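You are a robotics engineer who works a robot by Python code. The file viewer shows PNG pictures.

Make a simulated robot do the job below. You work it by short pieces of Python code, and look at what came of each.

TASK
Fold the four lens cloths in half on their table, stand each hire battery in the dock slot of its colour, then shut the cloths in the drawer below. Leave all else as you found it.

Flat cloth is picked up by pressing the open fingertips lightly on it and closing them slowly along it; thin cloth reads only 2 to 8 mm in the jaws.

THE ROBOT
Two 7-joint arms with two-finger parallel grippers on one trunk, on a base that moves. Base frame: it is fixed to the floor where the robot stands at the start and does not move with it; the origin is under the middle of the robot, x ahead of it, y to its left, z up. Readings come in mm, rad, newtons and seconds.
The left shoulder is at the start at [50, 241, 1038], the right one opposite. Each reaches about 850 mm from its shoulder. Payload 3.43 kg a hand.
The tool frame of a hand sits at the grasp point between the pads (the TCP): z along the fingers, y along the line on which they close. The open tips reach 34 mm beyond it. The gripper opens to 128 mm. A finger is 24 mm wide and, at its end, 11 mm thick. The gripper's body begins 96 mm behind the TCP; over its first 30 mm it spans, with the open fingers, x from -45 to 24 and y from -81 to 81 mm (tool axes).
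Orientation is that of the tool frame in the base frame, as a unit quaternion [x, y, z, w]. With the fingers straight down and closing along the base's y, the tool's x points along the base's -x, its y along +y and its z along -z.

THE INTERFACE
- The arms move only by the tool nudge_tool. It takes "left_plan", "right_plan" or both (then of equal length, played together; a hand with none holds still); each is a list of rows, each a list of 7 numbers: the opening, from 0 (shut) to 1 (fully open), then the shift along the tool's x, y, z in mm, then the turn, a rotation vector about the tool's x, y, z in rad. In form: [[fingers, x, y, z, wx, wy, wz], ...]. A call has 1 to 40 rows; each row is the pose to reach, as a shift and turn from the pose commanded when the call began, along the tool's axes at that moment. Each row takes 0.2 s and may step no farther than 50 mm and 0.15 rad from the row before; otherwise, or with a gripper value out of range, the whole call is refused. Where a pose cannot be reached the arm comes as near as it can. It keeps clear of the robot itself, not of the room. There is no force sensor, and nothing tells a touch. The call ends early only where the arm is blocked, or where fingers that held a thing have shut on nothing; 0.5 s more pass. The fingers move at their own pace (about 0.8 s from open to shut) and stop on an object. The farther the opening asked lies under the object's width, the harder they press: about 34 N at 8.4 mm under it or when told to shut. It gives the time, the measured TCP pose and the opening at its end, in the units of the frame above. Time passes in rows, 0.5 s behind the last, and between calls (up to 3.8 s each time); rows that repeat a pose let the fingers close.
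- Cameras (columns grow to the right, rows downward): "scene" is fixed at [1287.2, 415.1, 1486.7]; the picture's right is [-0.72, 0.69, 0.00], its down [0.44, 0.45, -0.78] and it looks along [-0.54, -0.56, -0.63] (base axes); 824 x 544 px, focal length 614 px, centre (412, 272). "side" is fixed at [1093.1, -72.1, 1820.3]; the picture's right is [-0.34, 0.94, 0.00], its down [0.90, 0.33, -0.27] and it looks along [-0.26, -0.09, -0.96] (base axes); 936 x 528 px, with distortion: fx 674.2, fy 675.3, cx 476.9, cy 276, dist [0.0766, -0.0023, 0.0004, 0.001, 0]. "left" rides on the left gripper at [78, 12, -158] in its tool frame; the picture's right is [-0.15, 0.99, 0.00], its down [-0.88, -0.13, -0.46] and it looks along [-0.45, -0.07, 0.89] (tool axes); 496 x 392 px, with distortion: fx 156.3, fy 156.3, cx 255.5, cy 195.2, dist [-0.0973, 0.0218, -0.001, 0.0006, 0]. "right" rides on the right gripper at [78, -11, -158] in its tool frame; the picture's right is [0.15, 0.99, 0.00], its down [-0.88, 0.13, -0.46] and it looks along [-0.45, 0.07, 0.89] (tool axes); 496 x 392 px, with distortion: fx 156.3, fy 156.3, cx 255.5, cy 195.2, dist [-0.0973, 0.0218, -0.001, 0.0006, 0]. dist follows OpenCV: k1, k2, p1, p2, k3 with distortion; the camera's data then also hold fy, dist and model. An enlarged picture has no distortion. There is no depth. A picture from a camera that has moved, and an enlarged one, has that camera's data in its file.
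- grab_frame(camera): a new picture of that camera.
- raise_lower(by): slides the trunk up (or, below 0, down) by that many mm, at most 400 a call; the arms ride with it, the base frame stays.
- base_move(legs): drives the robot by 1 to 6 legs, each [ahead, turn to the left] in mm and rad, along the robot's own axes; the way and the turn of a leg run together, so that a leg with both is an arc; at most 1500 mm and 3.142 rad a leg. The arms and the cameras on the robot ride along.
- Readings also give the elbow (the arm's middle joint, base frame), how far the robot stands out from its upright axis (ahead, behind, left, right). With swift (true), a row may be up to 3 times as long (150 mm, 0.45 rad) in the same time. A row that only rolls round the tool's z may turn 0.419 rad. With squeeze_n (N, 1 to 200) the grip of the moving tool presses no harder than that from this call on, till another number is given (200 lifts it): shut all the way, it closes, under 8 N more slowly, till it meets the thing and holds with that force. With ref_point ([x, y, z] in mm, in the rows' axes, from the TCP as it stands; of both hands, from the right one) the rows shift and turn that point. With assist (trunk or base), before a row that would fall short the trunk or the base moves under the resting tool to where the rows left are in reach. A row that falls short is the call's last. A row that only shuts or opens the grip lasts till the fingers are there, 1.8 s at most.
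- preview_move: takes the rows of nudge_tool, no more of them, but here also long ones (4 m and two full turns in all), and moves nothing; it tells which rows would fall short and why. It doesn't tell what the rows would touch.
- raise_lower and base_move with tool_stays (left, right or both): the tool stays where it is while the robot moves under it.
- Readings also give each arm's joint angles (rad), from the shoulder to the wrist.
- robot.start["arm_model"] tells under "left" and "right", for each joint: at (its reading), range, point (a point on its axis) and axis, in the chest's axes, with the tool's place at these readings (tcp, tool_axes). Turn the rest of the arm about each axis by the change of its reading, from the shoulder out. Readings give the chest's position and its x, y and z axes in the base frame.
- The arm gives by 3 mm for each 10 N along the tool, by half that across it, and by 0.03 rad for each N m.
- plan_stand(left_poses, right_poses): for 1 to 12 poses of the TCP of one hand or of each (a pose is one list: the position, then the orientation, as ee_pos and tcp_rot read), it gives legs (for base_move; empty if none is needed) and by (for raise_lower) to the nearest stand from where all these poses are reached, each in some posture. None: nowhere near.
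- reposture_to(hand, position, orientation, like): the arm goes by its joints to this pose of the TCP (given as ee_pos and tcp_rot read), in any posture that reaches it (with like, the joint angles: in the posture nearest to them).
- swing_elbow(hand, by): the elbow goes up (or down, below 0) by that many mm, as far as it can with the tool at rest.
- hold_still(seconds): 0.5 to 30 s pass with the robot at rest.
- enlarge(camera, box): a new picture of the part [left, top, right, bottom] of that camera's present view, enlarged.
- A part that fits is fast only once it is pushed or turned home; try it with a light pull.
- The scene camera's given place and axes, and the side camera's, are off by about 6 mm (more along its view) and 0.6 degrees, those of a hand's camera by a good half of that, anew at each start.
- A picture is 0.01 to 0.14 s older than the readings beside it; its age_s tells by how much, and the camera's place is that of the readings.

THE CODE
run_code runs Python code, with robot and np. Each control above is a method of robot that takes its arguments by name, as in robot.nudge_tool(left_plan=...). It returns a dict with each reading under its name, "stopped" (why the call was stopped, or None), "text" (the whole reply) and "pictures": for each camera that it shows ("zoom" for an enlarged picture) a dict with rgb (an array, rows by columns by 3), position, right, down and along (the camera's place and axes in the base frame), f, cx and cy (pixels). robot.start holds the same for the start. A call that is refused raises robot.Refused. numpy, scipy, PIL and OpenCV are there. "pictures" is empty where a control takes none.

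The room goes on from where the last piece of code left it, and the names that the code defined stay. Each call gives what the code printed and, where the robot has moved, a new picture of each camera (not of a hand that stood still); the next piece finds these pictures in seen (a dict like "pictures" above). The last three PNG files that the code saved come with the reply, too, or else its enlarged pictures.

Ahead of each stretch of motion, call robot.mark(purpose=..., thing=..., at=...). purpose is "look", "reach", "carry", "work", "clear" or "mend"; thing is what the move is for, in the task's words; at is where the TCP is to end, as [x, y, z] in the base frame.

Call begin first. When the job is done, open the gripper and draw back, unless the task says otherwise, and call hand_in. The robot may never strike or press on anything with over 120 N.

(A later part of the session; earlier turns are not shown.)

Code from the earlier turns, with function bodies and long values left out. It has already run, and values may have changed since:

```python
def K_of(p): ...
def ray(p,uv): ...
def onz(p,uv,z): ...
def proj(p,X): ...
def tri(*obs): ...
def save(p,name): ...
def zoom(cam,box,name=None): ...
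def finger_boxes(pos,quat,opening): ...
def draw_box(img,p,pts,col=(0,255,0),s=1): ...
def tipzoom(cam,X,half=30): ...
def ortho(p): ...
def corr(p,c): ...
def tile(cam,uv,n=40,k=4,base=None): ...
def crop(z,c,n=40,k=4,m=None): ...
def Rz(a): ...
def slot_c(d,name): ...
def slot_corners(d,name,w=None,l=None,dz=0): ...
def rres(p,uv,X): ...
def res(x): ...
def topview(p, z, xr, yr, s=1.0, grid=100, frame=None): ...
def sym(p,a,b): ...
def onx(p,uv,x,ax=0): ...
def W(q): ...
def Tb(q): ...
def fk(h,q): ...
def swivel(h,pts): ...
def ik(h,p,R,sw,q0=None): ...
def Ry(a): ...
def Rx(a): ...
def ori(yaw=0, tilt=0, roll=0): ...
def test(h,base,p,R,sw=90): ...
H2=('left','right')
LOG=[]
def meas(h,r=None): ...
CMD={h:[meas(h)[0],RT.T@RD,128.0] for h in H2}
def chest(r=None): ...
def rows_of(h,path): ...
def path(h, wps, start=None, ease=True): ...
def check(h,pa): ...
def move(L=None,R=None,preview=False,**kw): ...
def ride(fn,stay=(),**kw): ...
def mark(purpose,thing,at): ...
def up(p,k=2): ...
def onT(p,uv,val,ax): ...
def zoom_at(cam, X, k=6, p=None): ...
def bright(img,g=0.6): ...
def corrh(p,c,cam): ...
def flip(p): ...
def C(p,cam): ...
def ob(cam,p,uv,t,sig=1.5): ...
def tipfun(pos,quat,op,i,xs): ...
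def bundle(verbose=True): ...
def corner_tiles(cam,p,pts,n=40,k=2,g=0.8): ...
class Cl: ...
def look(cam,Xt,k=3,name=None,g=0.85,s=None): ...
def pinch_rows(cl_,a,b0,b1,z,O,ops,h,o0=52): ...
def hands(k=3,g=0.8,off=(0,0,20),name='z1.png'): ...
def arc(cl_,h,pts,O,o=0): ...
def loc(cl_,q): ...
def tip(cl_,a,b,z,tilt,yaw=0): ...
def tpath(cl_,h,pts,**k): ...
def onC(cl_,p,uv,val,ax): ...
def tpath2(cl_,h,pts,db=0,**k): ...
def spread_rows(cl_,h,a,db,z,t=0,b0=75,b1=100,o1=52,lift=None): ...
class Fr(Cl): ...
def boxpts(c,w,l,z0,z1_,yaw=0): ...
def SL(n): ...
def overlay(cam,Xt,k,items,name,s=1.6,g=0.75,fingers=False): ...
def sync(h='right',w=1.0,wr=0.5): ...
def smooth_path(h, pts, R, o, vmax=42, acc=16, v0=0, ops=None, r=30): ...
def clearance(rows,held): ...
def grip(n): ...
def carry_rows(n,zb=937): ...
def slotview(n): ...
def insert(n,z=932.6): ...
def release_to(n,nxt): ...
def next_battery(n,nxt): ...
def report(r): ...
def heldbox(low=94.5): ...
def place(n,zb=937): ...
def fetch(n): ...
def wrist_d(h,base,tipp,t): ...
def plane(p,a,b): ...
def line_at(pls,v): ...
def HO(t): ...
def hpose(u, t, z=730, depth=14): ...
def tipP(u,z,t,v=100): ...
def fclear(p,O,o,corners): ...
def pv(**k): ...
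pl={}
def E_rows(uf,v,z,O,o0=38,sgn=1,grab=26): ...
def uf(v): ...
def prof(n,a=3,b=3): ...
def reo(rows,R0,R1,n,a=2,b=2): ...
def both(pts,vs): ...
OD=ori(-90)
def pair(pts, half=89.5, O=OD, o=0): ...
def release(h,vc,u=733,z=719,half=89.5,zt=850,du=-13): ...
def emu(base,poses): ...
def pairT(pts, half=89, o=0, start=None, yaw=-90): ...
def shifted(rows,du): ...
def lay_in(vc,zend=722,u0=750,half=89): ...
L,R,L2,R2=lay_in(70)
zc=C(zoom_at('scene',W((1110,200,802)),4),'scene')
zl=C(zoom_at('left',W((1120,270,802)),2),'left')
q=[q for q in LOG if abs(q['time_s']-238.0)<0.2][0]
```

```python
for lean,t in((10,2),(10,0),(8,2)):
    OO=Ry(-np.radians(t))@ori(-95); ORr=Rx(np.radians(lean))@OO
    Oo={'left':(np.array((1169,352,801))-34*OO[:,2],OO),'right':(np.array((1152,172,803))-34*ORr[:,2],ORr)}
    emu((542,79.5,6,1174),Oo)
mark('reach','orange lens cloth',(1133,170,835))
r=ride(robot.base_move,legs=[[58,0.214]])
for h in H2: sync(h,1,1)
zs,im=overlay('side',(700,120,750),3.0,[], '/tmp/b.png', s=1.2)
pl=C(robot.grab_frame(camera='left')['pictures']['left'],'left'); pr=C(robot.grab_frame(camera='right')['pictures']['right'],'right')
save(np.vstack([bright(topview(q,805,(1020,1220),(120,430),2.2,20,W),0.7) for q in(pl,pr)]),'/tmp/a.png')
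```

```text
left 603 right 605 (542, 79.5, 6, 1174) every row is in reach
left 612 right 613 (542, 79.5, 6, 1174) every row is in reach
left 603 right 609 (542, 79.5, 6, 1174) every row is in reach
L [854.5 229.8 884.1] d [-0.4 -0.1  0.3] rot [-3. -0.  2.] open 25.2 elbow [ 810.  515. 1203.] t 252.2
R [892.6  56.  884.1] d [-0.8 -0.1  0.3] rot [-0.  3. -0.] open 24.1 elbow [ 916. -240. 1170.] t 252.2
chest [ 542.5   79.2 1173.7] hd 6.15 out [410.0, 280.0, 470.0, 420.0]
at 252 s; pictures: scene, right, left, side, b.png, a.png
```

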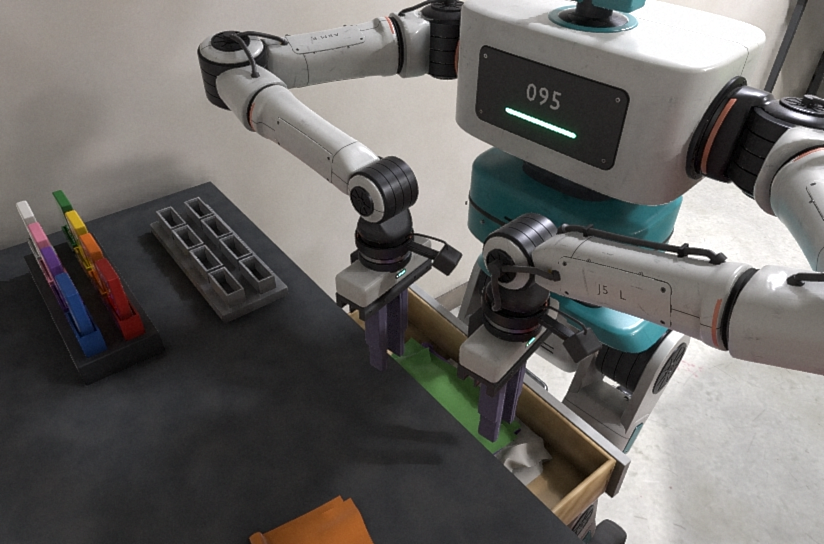

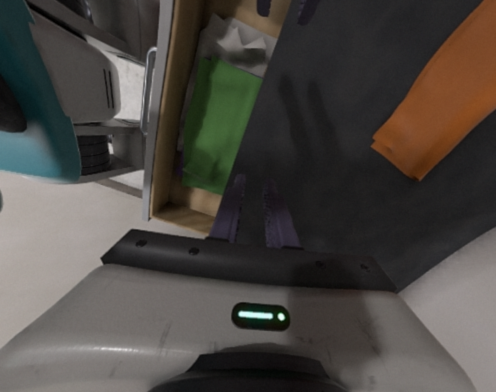

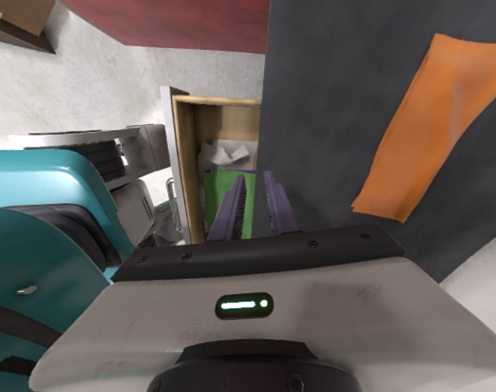

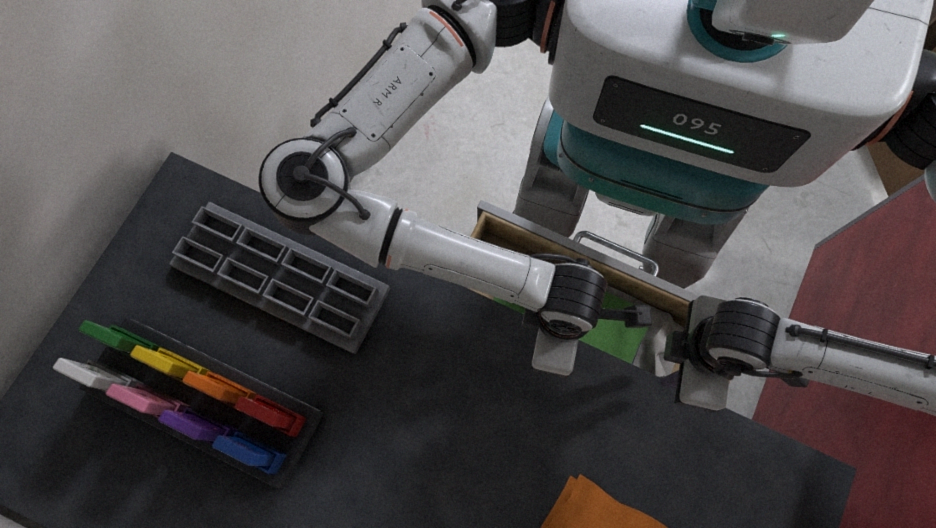

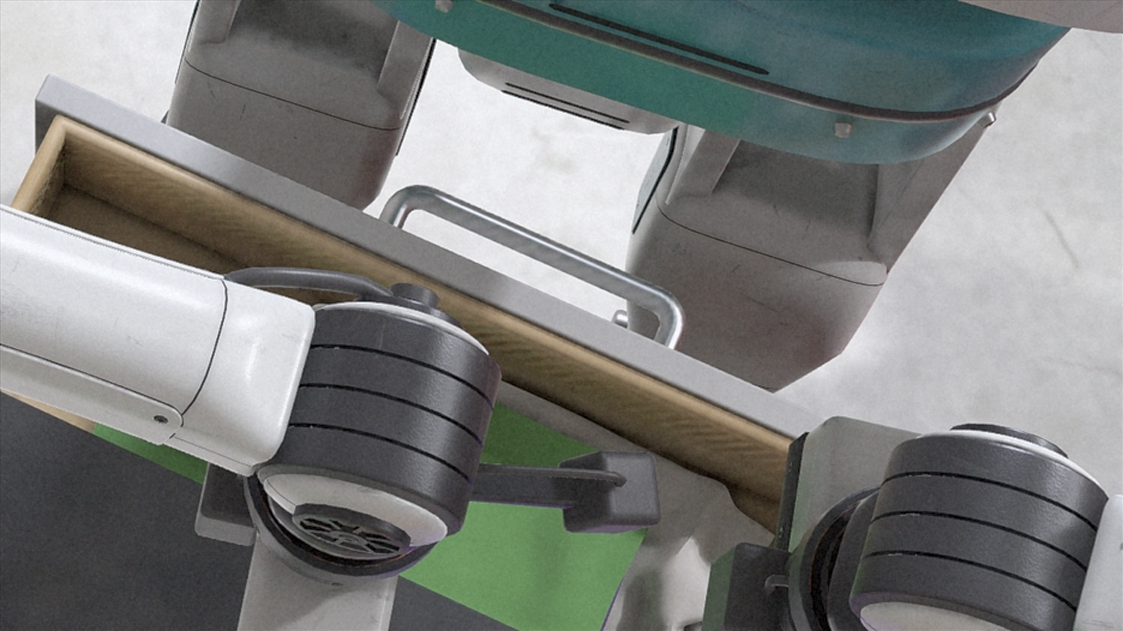

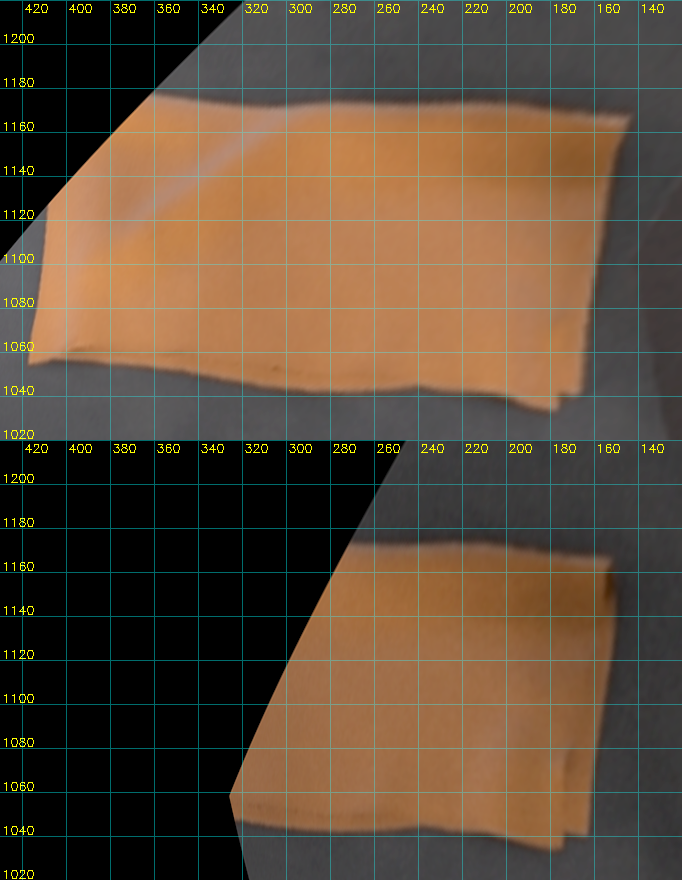

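```python
OL=Ry(-np.radians(1.5))@ori(-95); ORr=Rx(np.radians(10))@OL
def Erows(uf,v,ztip,O,o0=38,grab=26,sgn=-1):
    fx=uf+sgn*grab
    return [(np.array([fx-sgn*max(o,3)/2,v,ztip])-34*O[:,2],O,o) for o in(o0,32,26,20,14,7,0)]
eL=Erows(1175,356,801.4,OL); eR=Erows(1159,176,803.2,ORr)
L=path('left',[(11,eL[0][0]+[-3,0,22],OL,38)]); R=path('right',[(11,eR[0][0]+[-3,0,22],ORr,38)])
print(pv(left=L+eL,right=R+eR),check('left',L),check('right',R))
r=move(L,R)
zl=C(zoom_at('left',W((1150,370,802)),3.2),'left'); zr=C(zoom_at('right',W((1150,215,802)),2.4),'right')
save(np.hstack([bright(topview(zl,805,(1100,1210),(310,430),5,10,W),0.7),bright(topview(zr,805,(1100,1210),(140,280),5,10,W),0.7)]),'/tmp/a.png')
z=hands(2.6,0.8,(0,0,50),'/tmp/z1.png')
```

```text
every row is in reach (np.float64(45.6), 0.041) (np.float64(38.2), 0.048)
L [1164.2  356.2  857.3] d [ 0.1  0.2 -0.1] rot [-1.  2. -0.] open 37.1 elbow [ 865.  403. 1145.] t 255.1
R [1147.8  170.7  858.6] d [-0.3  0.6 -0.1] rot [ 2.  1. -3.] open 38.3 elbow [ 910.  -58. 1129.] t 255.1
chest [ 542.6   79.2 1171.9] hd 6.17 out [710.0, 280.0, 350.0, 300.0]
at 255 s; pictures: scene, right, left, side, a.png, z1.png
```

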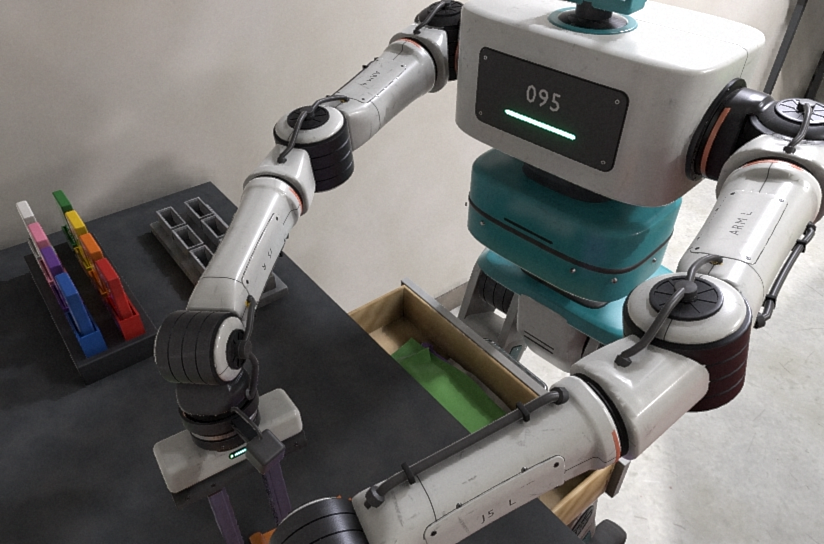

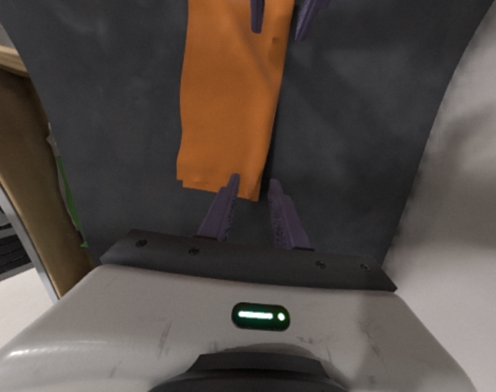

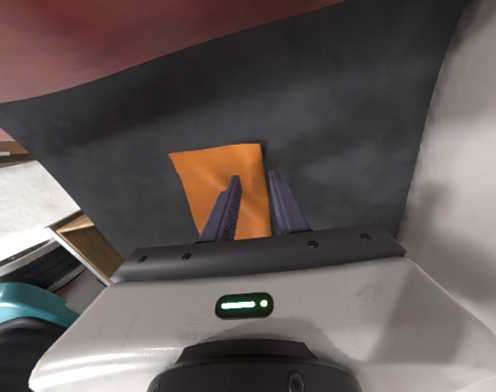

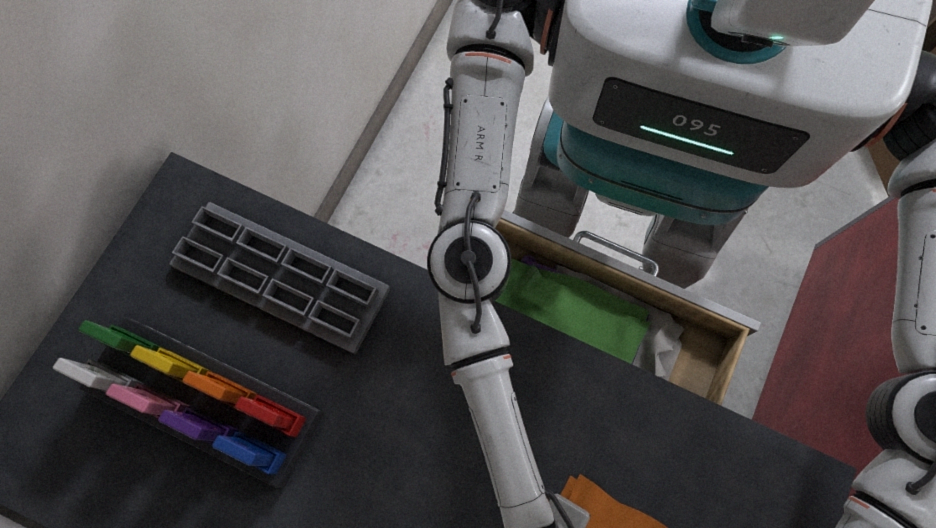

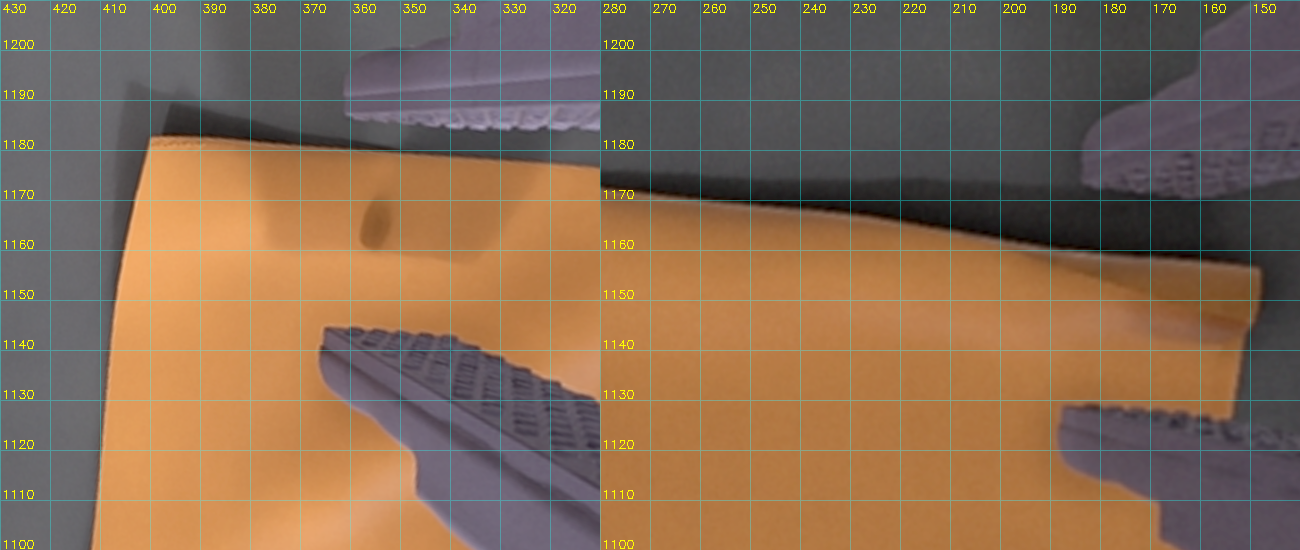

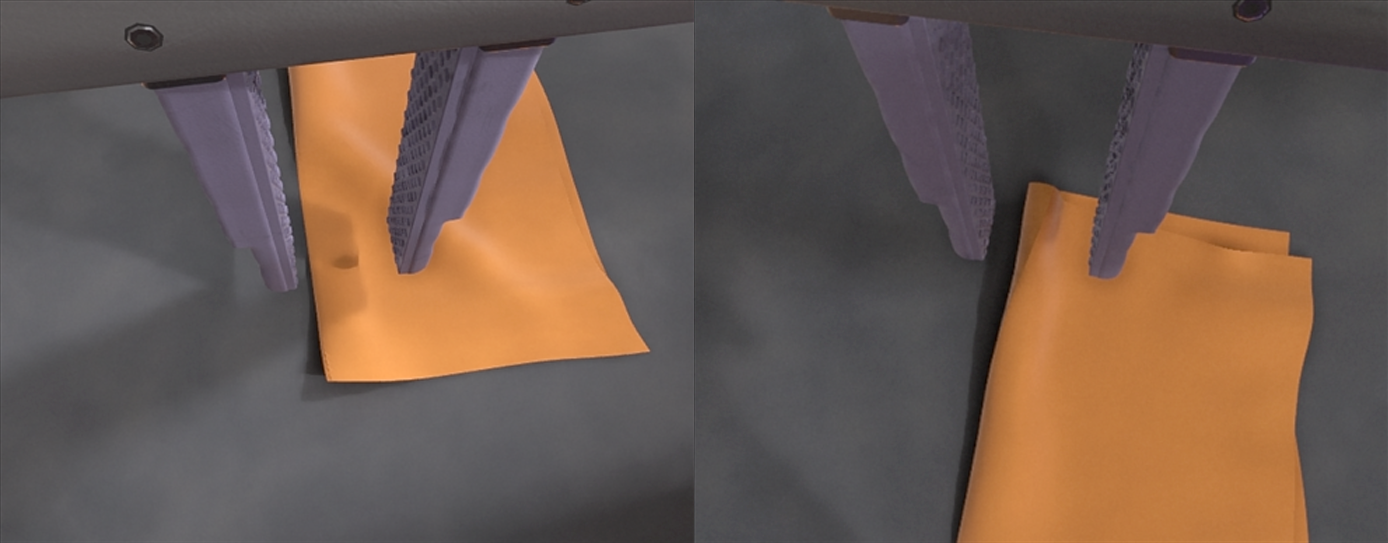

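```python
for tl in(0.5,1.0,1.5):
    OL2=Ry(-np.radians(tl))@ori(-95)
    eL=Erows(1180,356,801.0+tl*0.25,OL2,o0=36); eR=Erows(1158.7,176,803.1,ORr,o0=36)
    L=path('left',[(2,eL[0][0]+[0,0,4],OL2,38),(1,eL[0][0],OL2,38)])+eL[1:]; R=path('right',[(2,eR[0][0]+[0,0,4],ORr,38),(1,eR[0][0],ORr,38)])+eR[1:]
    L.insert(3,eL[0]);R.insert(3,eR[0])
    t=pv(left=L,right=R); print(tl,t)
    if t.startswith('every'): break
if t.startswith('every'):
    r=move(L,R)
    z=hands(3,0.8,(0,0,25),'/tmp/z1.png')
```

```text
0.5 every row is in reach
L [1155.4  355.6  835.9] d [ 0.2 -0.4  0.8] rot [-1. -1.  3.] open 1.7 elbow [ 864.  405. 1137.] t 258.0
R [1134.2  169.9  837.3] d [ 0.9 -0.2  0.7] rot [-4.  2. -2.] open 8.7 elbow [ 914.  -77. 1120.] t 258.0
chest [ 542.4   79.  1174. ] hd 6.17 out [710.0, 280.0, 360.0, 300.0]
at 258 s; pictures: scene, right, left, side, z1.png
```

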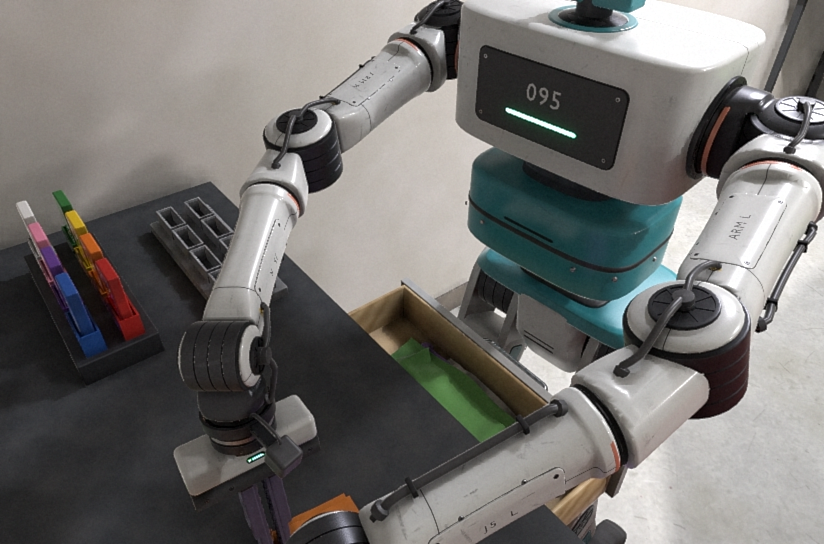

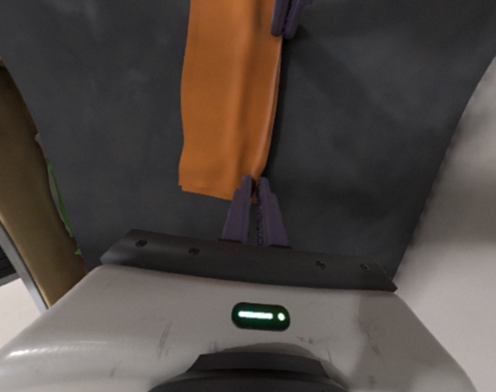

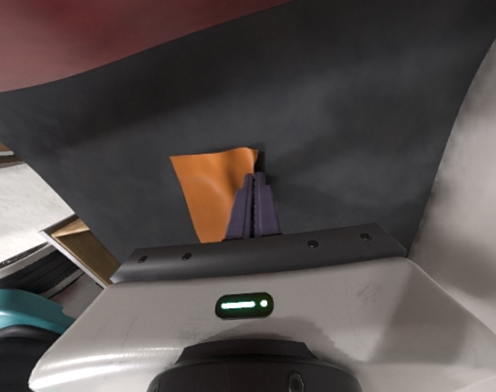

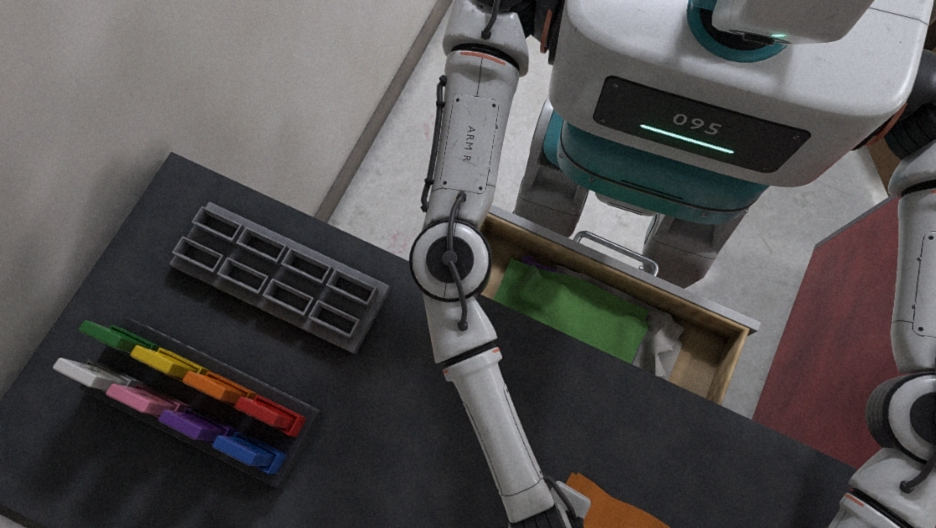

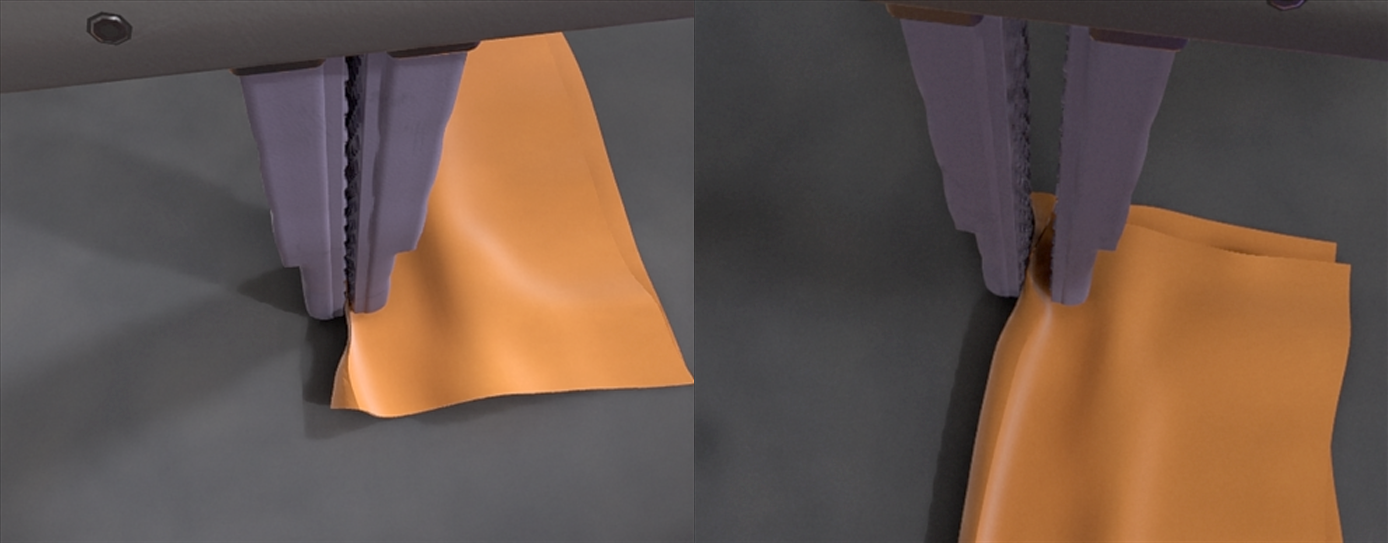

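```python
L,R=pairT([(3,1137,266,838,0,10),(3,1100,255,905,0,8),(9,842,84,918,0,0)],half=90)
# let the right hand come upright gradually
tipsR=[p+34*O[:,2] for p,O,o in R]; R=reo(R,CMD['right'][1],OD,11); R=[(t-34*O[:,2],O,o) for t,(p,O,o) in zip(tipsR,R)]
R[0]=(R[0][0]+[0,0,1],R[0][1],0)
print([round(np.linalg.norm((l[0]+34*l[1][:,2])-(r_[0]+34*r_[1][:,2])),1) for l,r_ in zip(L,R)])
move(L,R,preview=True)
mark('carry','orange lens cloth',(830,-15,760))
r=move(L,R)
if not r['stopped'] and min(r['left_opening'],r['right_opening'])>1.0:
    r=ride(robot.base_move,legs=[[-83,0]])
    for h in H2: sync(h,1,1)
z=hands(2.2,0.8,(0,0,70),'/tmp/z1.png')
z2,im=overlay('scene',(770,70,820),2.6,[], '/tmp/b.png', s=1.2)
zs,im=overlay('side',(760,70,800),3.5,[], '/tmp/a.png', s=1.2)
```

```text
[np.float64(181.2), np.float64(181.2), np.float64(181.1), np.float64(181.0), np.float64(180.9), np.float64(180.7), np.float64(180.6), np.float64(180.4), np.float64(180.3), np.float64(180.2), np.float64(180.1), np.float64(180.0), np.float64(180.0), np.float64(180.0), np.float64(180.0)]
{'left': (np.float64(48.3), 0.013), 'right': (np.float64(46.3), 0.022)} every row is in reach
L [841.3 174.1 952.2] d [-0.7  0.1  0.2] rot [-1.  1. -1.] open 1.7 elbow [ 831.  468. 1246.] t 261.5
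R [842.5  -5.8 952. ] d [0.5 0.2 0. ] rot [-0. -0. -4.] open 8.1 elbow [ 890. -302. 1203.] t 261.5
chest [ 542.6   79.2 1173.7] hd 6.18 out [390.0, 280.0, 420.0, 480.0]
L [756.4 165.3 952.3] d [-0.3  0.1  0.1] rot [-4.  2.  1.] open 1.7 elbow [ 746.  460. 1246.] t 263.1
R [757.3 -14.4 952.2] d [0.3 0.4 0.1] rot [ 2. -2. -3.] open 8.1 elbow [ 806. -310. 1203.] t 263.1
chest [ 457.3   69.8 1173.7] hd 6.28 out [390.0, 280.0, 420.0, 480.0]
at 265 s; pictures: scene, right, left, side, z1.png, b.png, a.png
```

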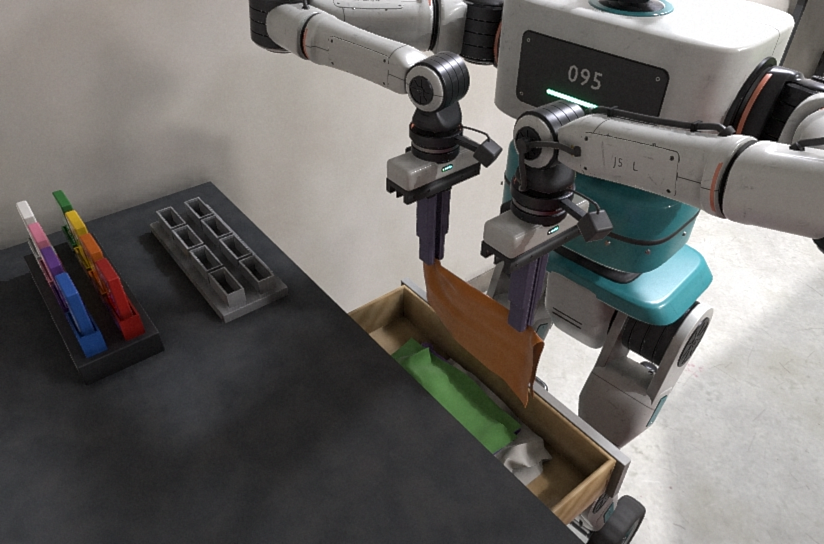

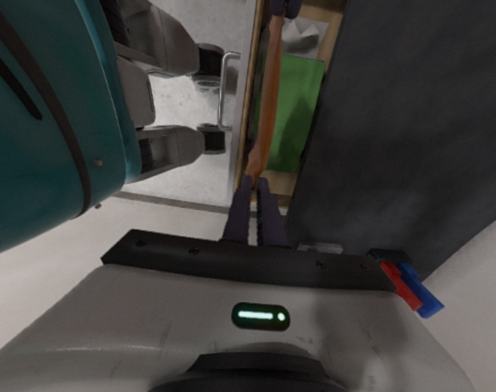

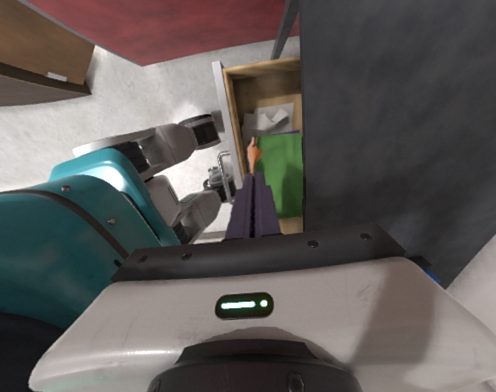

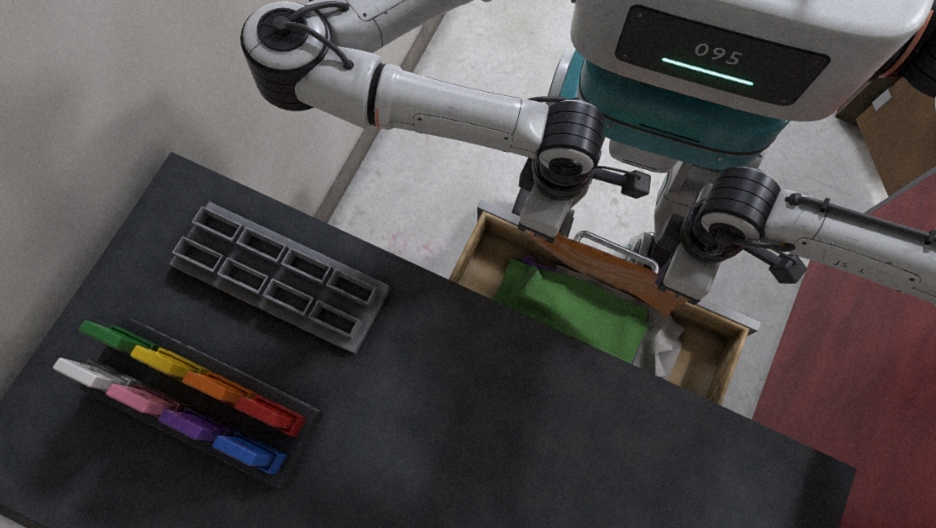

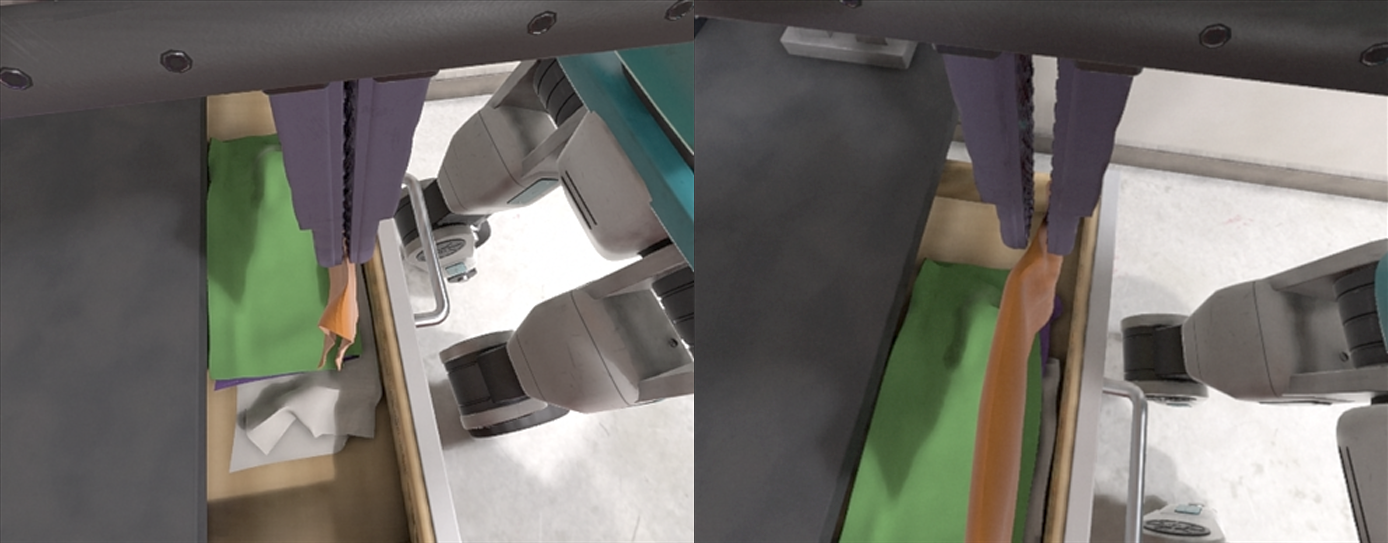

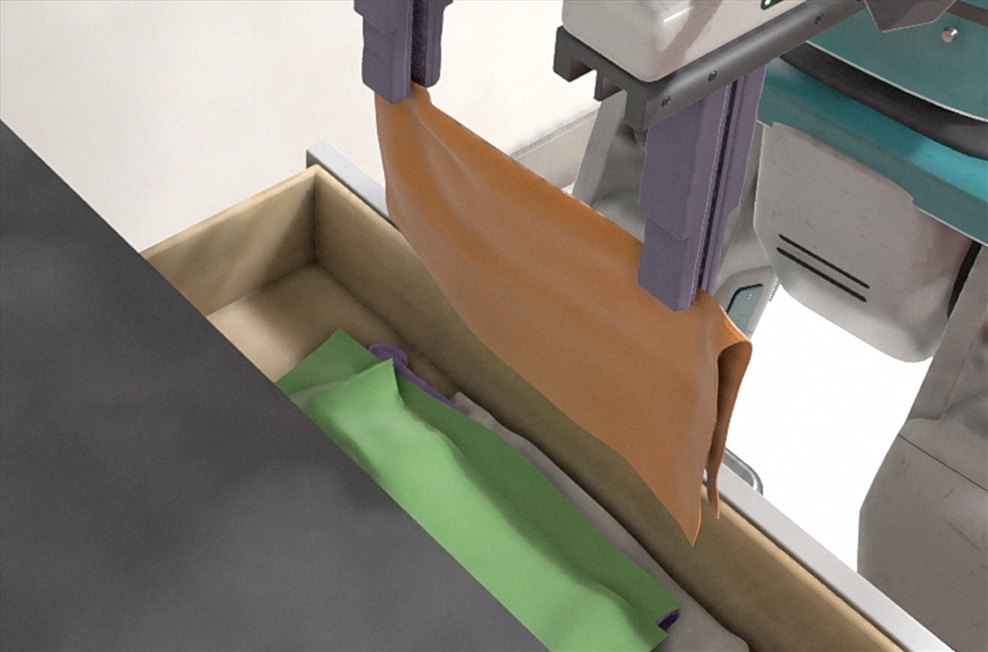

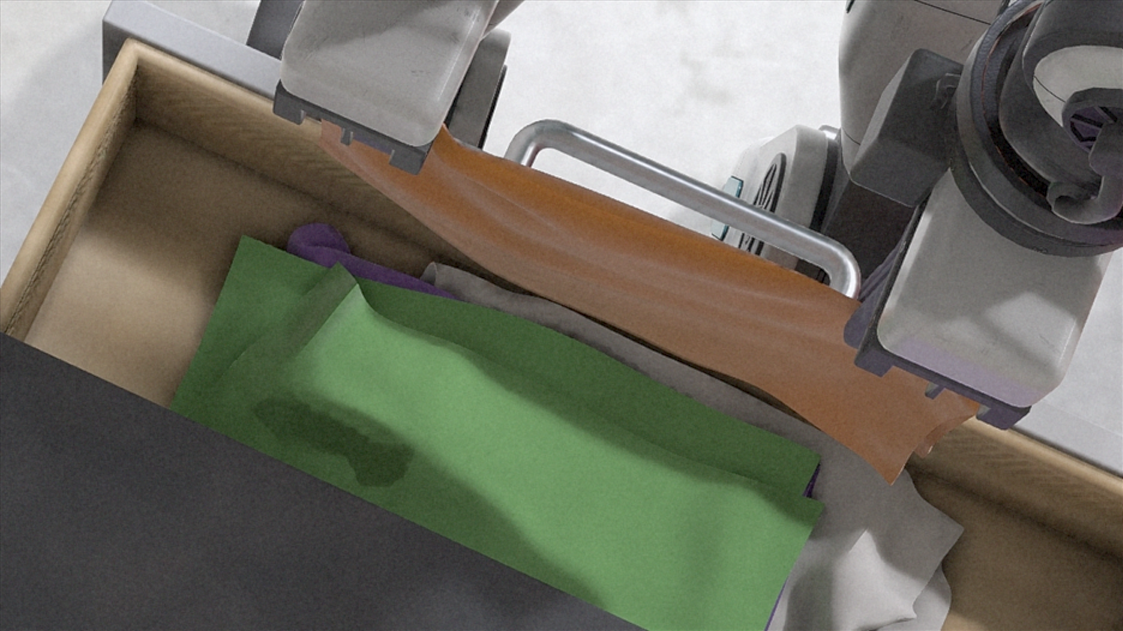

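```python
for n,a,b in(('or L1',(693,545),(892,484)),('or L2',(718,518),(925,455)),('or R',(389,215),(322,145)),('green curl',(393,360),(358,283)),('green botR',(337,329),(242,236)),('green topL',(668,633),(823,502)),('green botL',(680,610),(820,456))):
    X,e=tri((z2,a),(zs,b)); print(n,Tb(X),e)
```

```text
or L1 [767.  206.1 797.1] [0.1, 0.1]
or L2 [757.3 210.2 812.6] [0.6, 0.6]
or R [740.7 -37.9 808.7] [0.5, 0.5]
green curl [762.9  -6.1 739.5] [0.1, 0.1]
green botR [759.2 -58.  719.8] [0.3, 0.3]
green topL [760.3 197.  717.4] [0.0, 0.0]
green botL [742.4 189.4 712.8] [0.6, 0.6]
at 265 s; pictures: none, as the robot has not moved
```

```python
vc=75; ze=729; ue=848; te=27
L,R=pairT([(3,751,vc,862,0,-4),(1,757,vc,836,3,-4),(1,775,vc,809,8,-3),(3,830,vc,750,22,0),(2,ue,vc,ze,te,0)],half=90)
st={h:[x[-1][0],x[-1][1],0] for h,x in(('left',L),('right',R))}
L2,R2=pairT([(1,ue,vc,ze,te,0,17),(1,ue-1.5,vc,ze+7,te,0,17),(1,ue-10,vc,ze+25,te-1,0,17),(2,818,vc,800,16,0,17),(2,805,vc,835,8,0,17)],half=90,start=st)
print([float(fclear(p,O,max(o,8),[(857,777),(857,800)])) for p,O,o in L+L2])
move(L+L2,R+R2,preview=True)
```

```text
[139.8, 126.7, 113.4, 96.2, 71.0, 50.6, 29.5, 20.2, 11.5, 8.3, 3.8, 5.6, 7.7, 13.2, 21.0, 38.5, 49.9]
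{'left': (np.float64(31.7), 0.1), 'right': (np.float64(30.7), 0.1)} every row is in reach
at 265 s; pictures: scene, side
```

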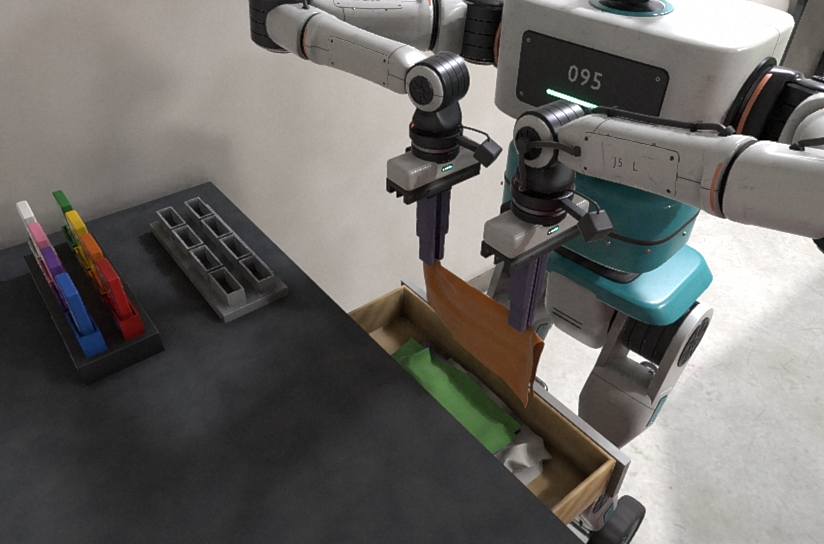

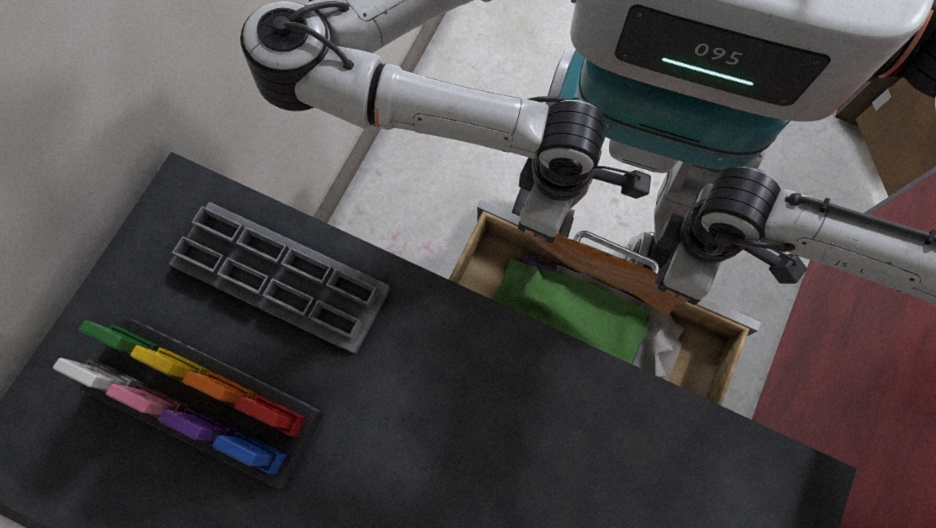

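```python
ue=846.5
L,R=pairT([(3,751,vc,862,0,-4),(1,757,vc,836,3,-4),(1,775,vc,809,8,-3),(3,829,vc,750,22,0),(2,ue,vc,ze,te,0)],half=90)
st={h:[x[-1][0],x[-1][1],0] for h,x in(('left',L),('right',R))}
L2,R2=pairT([(1,ue,vc,ze,te,0,17),(1,ue-1,vc,ze+7,te,0,17),(1,ue-9,vc,ze+25,te-1,0,17),(2,816,vc,800,16,0,17),(2,795,vc,835,8,0,17)],half=90,start=st)
r=move(L,R)
z=hands(2.2,0.7,(0,-30,34),'/tmp/z0.png')
if not r['stopped']:
    mark('clear','orange lens cloth',R2[-1][0])
    r=move(L2,R2)
z=hands(2.4,0.7,(0,0,130),'/tmp/z1.png')
z2,im=overlay('scene',(790,70,730),3,[], '/tmp/b.png', s=1.2)
```

```text
L [831.4 165.  759. ] d [ 0.3 -0.  -0.3] rot [-2.  2.  1.] open 1.7 elbow [ 769.  419. 1124.] t 268.2
R [830.8 -14.7 759. ] d [-0.3  0.3 -0.3] rot [ 2.  1. -2.] open 2.3 elbow [ 808. -279. 1085.] t 268.2
chest [ 457.2   69.9 1174.6] hd 6.28 out [410.0, 280.0, 380.0, 450.0]
L [790.9 165.1 869.2] d [0.6 0.1 0.5] rot [4. 1. 4.] open 16.8 elbow [ 760.  447. 1208.] t 270.7
R [789.9 -15.2 869.1] d [-0.3 -0.2  0.4] rot [ 2.  3. -3.] open 17.1 elbow [ 809. -307. 1158.] t 270.7
chest [ 457.1   69.9 1174.5] hd 6.28 out [400.0, 280.0, 400.0, 480.0]
at 271 s; pictures: scene, right, left, side, z0.png, z1.png, b.png
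```

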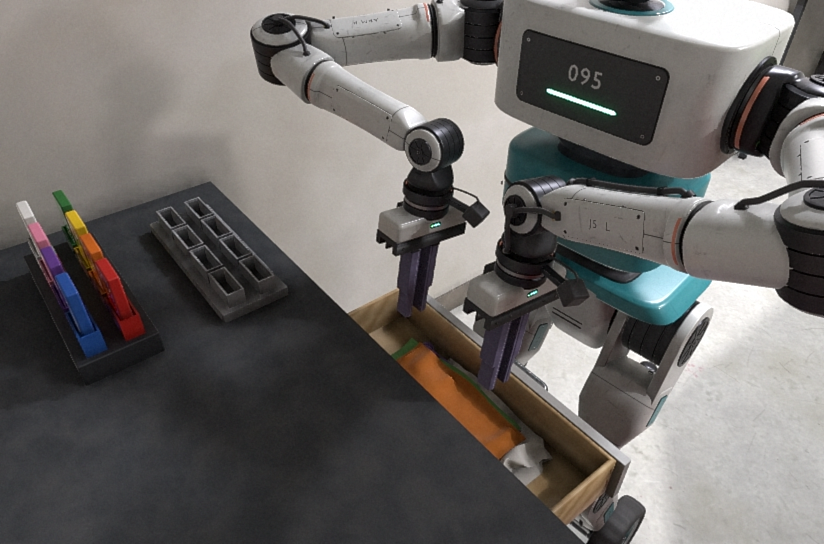

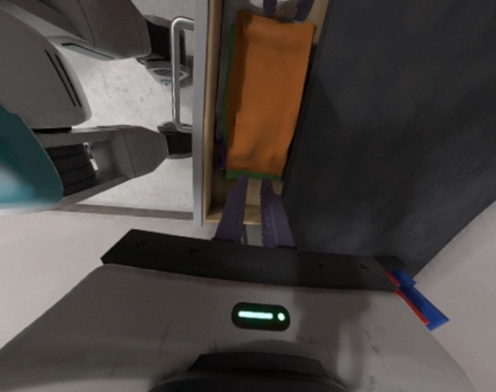

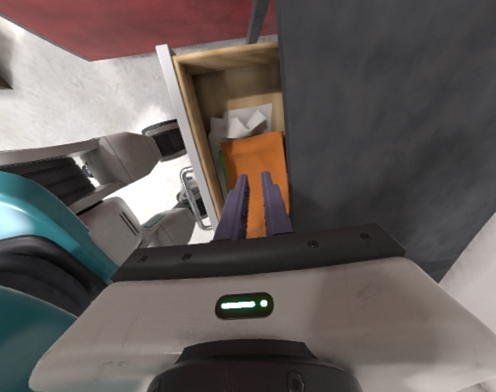

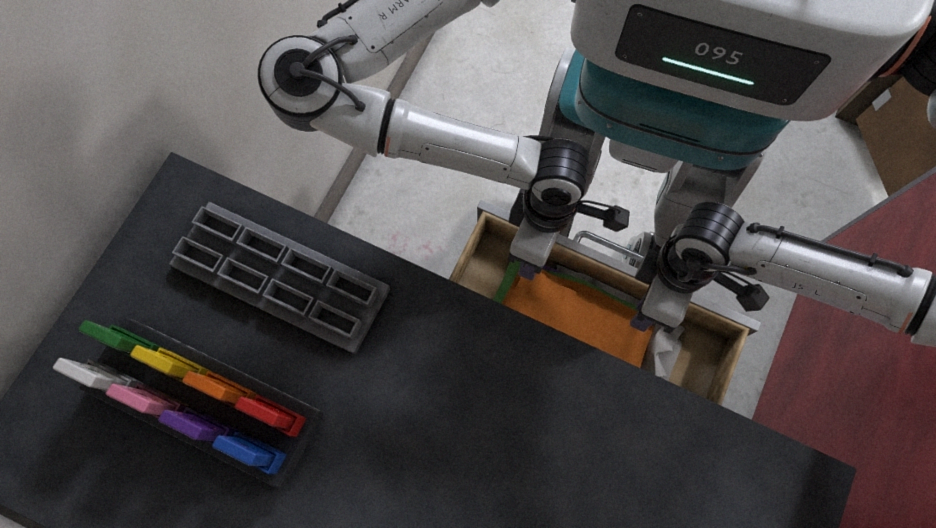

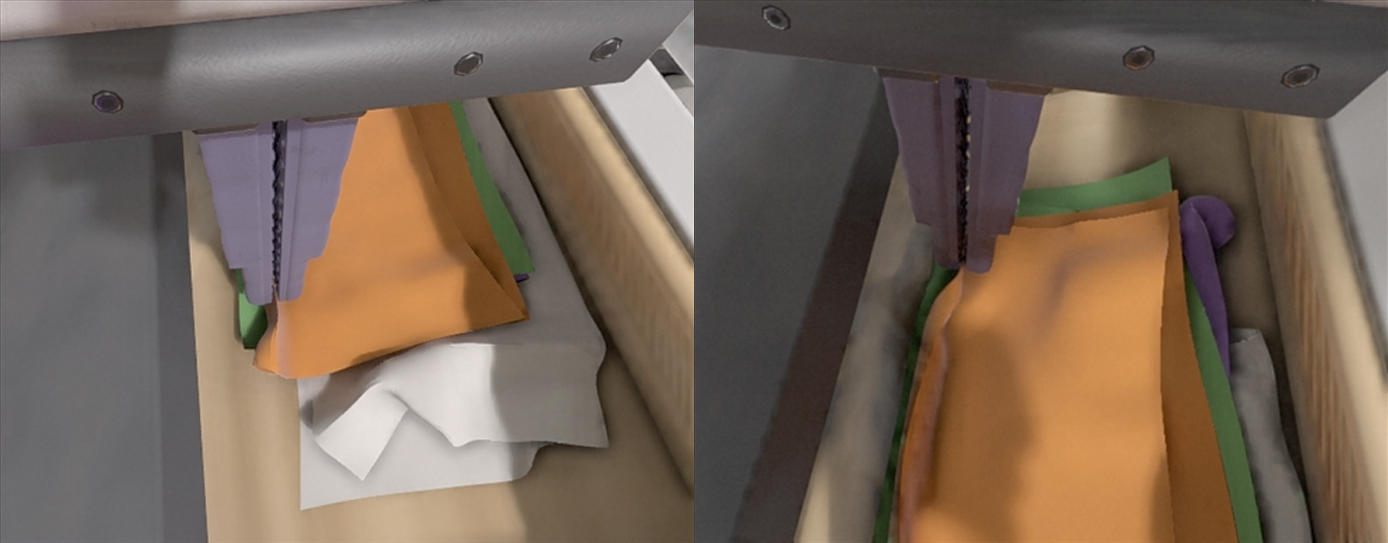

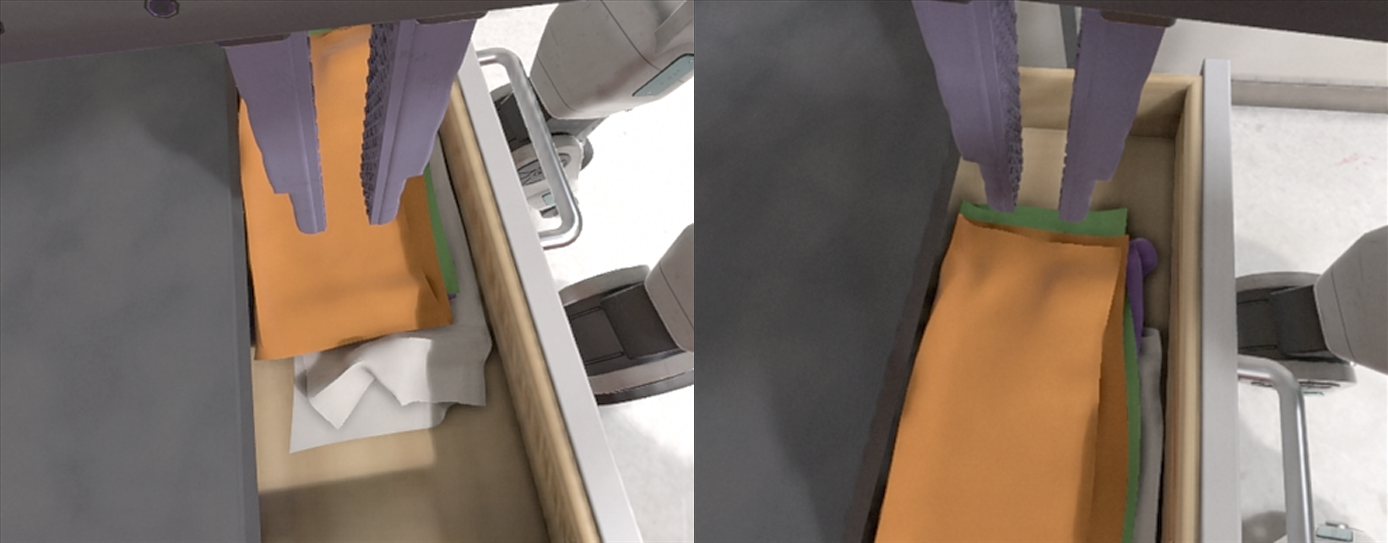

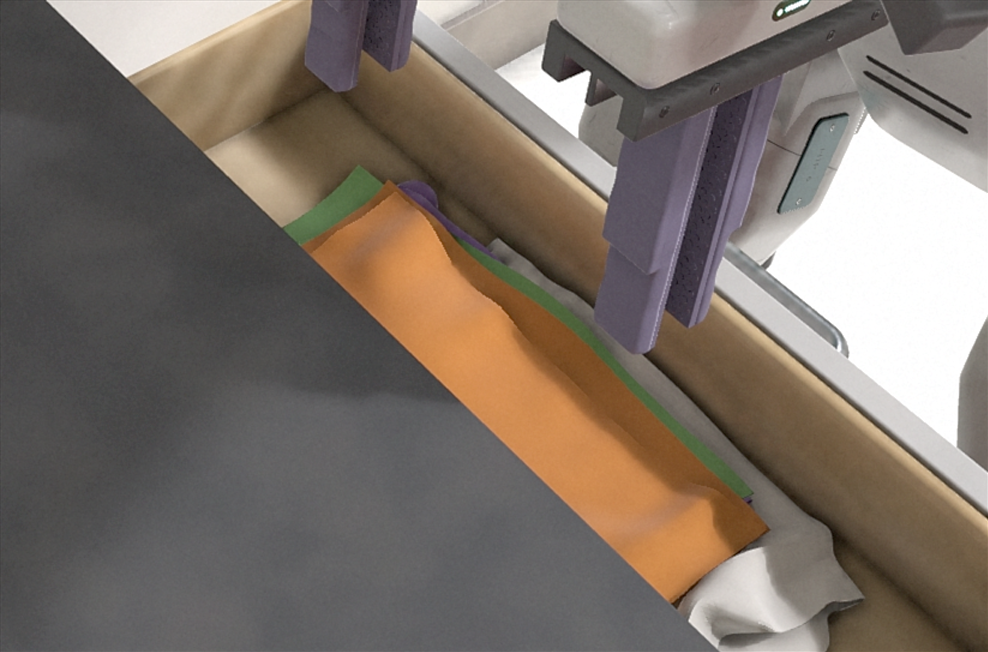

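```python
zl=look('left',(800,225,715),5,'/tmp/a.png',0.8,2.0)
zs,im=overlay('side',(790,225,715),6,[], '/tmp/b.png', s=1.0)
zc,im=overlay('scene',(780,225,715),6,[], '/tmp/c.png', s=1.0)
print(zl['rgb'].shape,zs['rgb'].shape,zc['rgb'].shape)
X,e=tri((z2,(393,194)),(z['right'],(1121-694,247))); print('orange top corner R',Tb(X),e)
X,e=tri((z2,(386,181)),(z['right'],(1129-694,235))); print('orange bottom corner R',Tb(X),e)
X,e=tri((z2,(768,529)),(z['left'],(451,323))); print('orange corner L',Tb(X),e)
```

```text
(776, 992, 3) (526, 936, 3) (544, 824, 3)
orange top corner R [760.3 -27.7 725.2] [0.6, 0.6]
orange bottom corner R [756.2 -37.1 723.5] [1.1, 1.1]
orange corner L [753.2 208.1 715.3] [0.5, 0.5]
at 271 s; pictures: a.png, b.png, c.png
```

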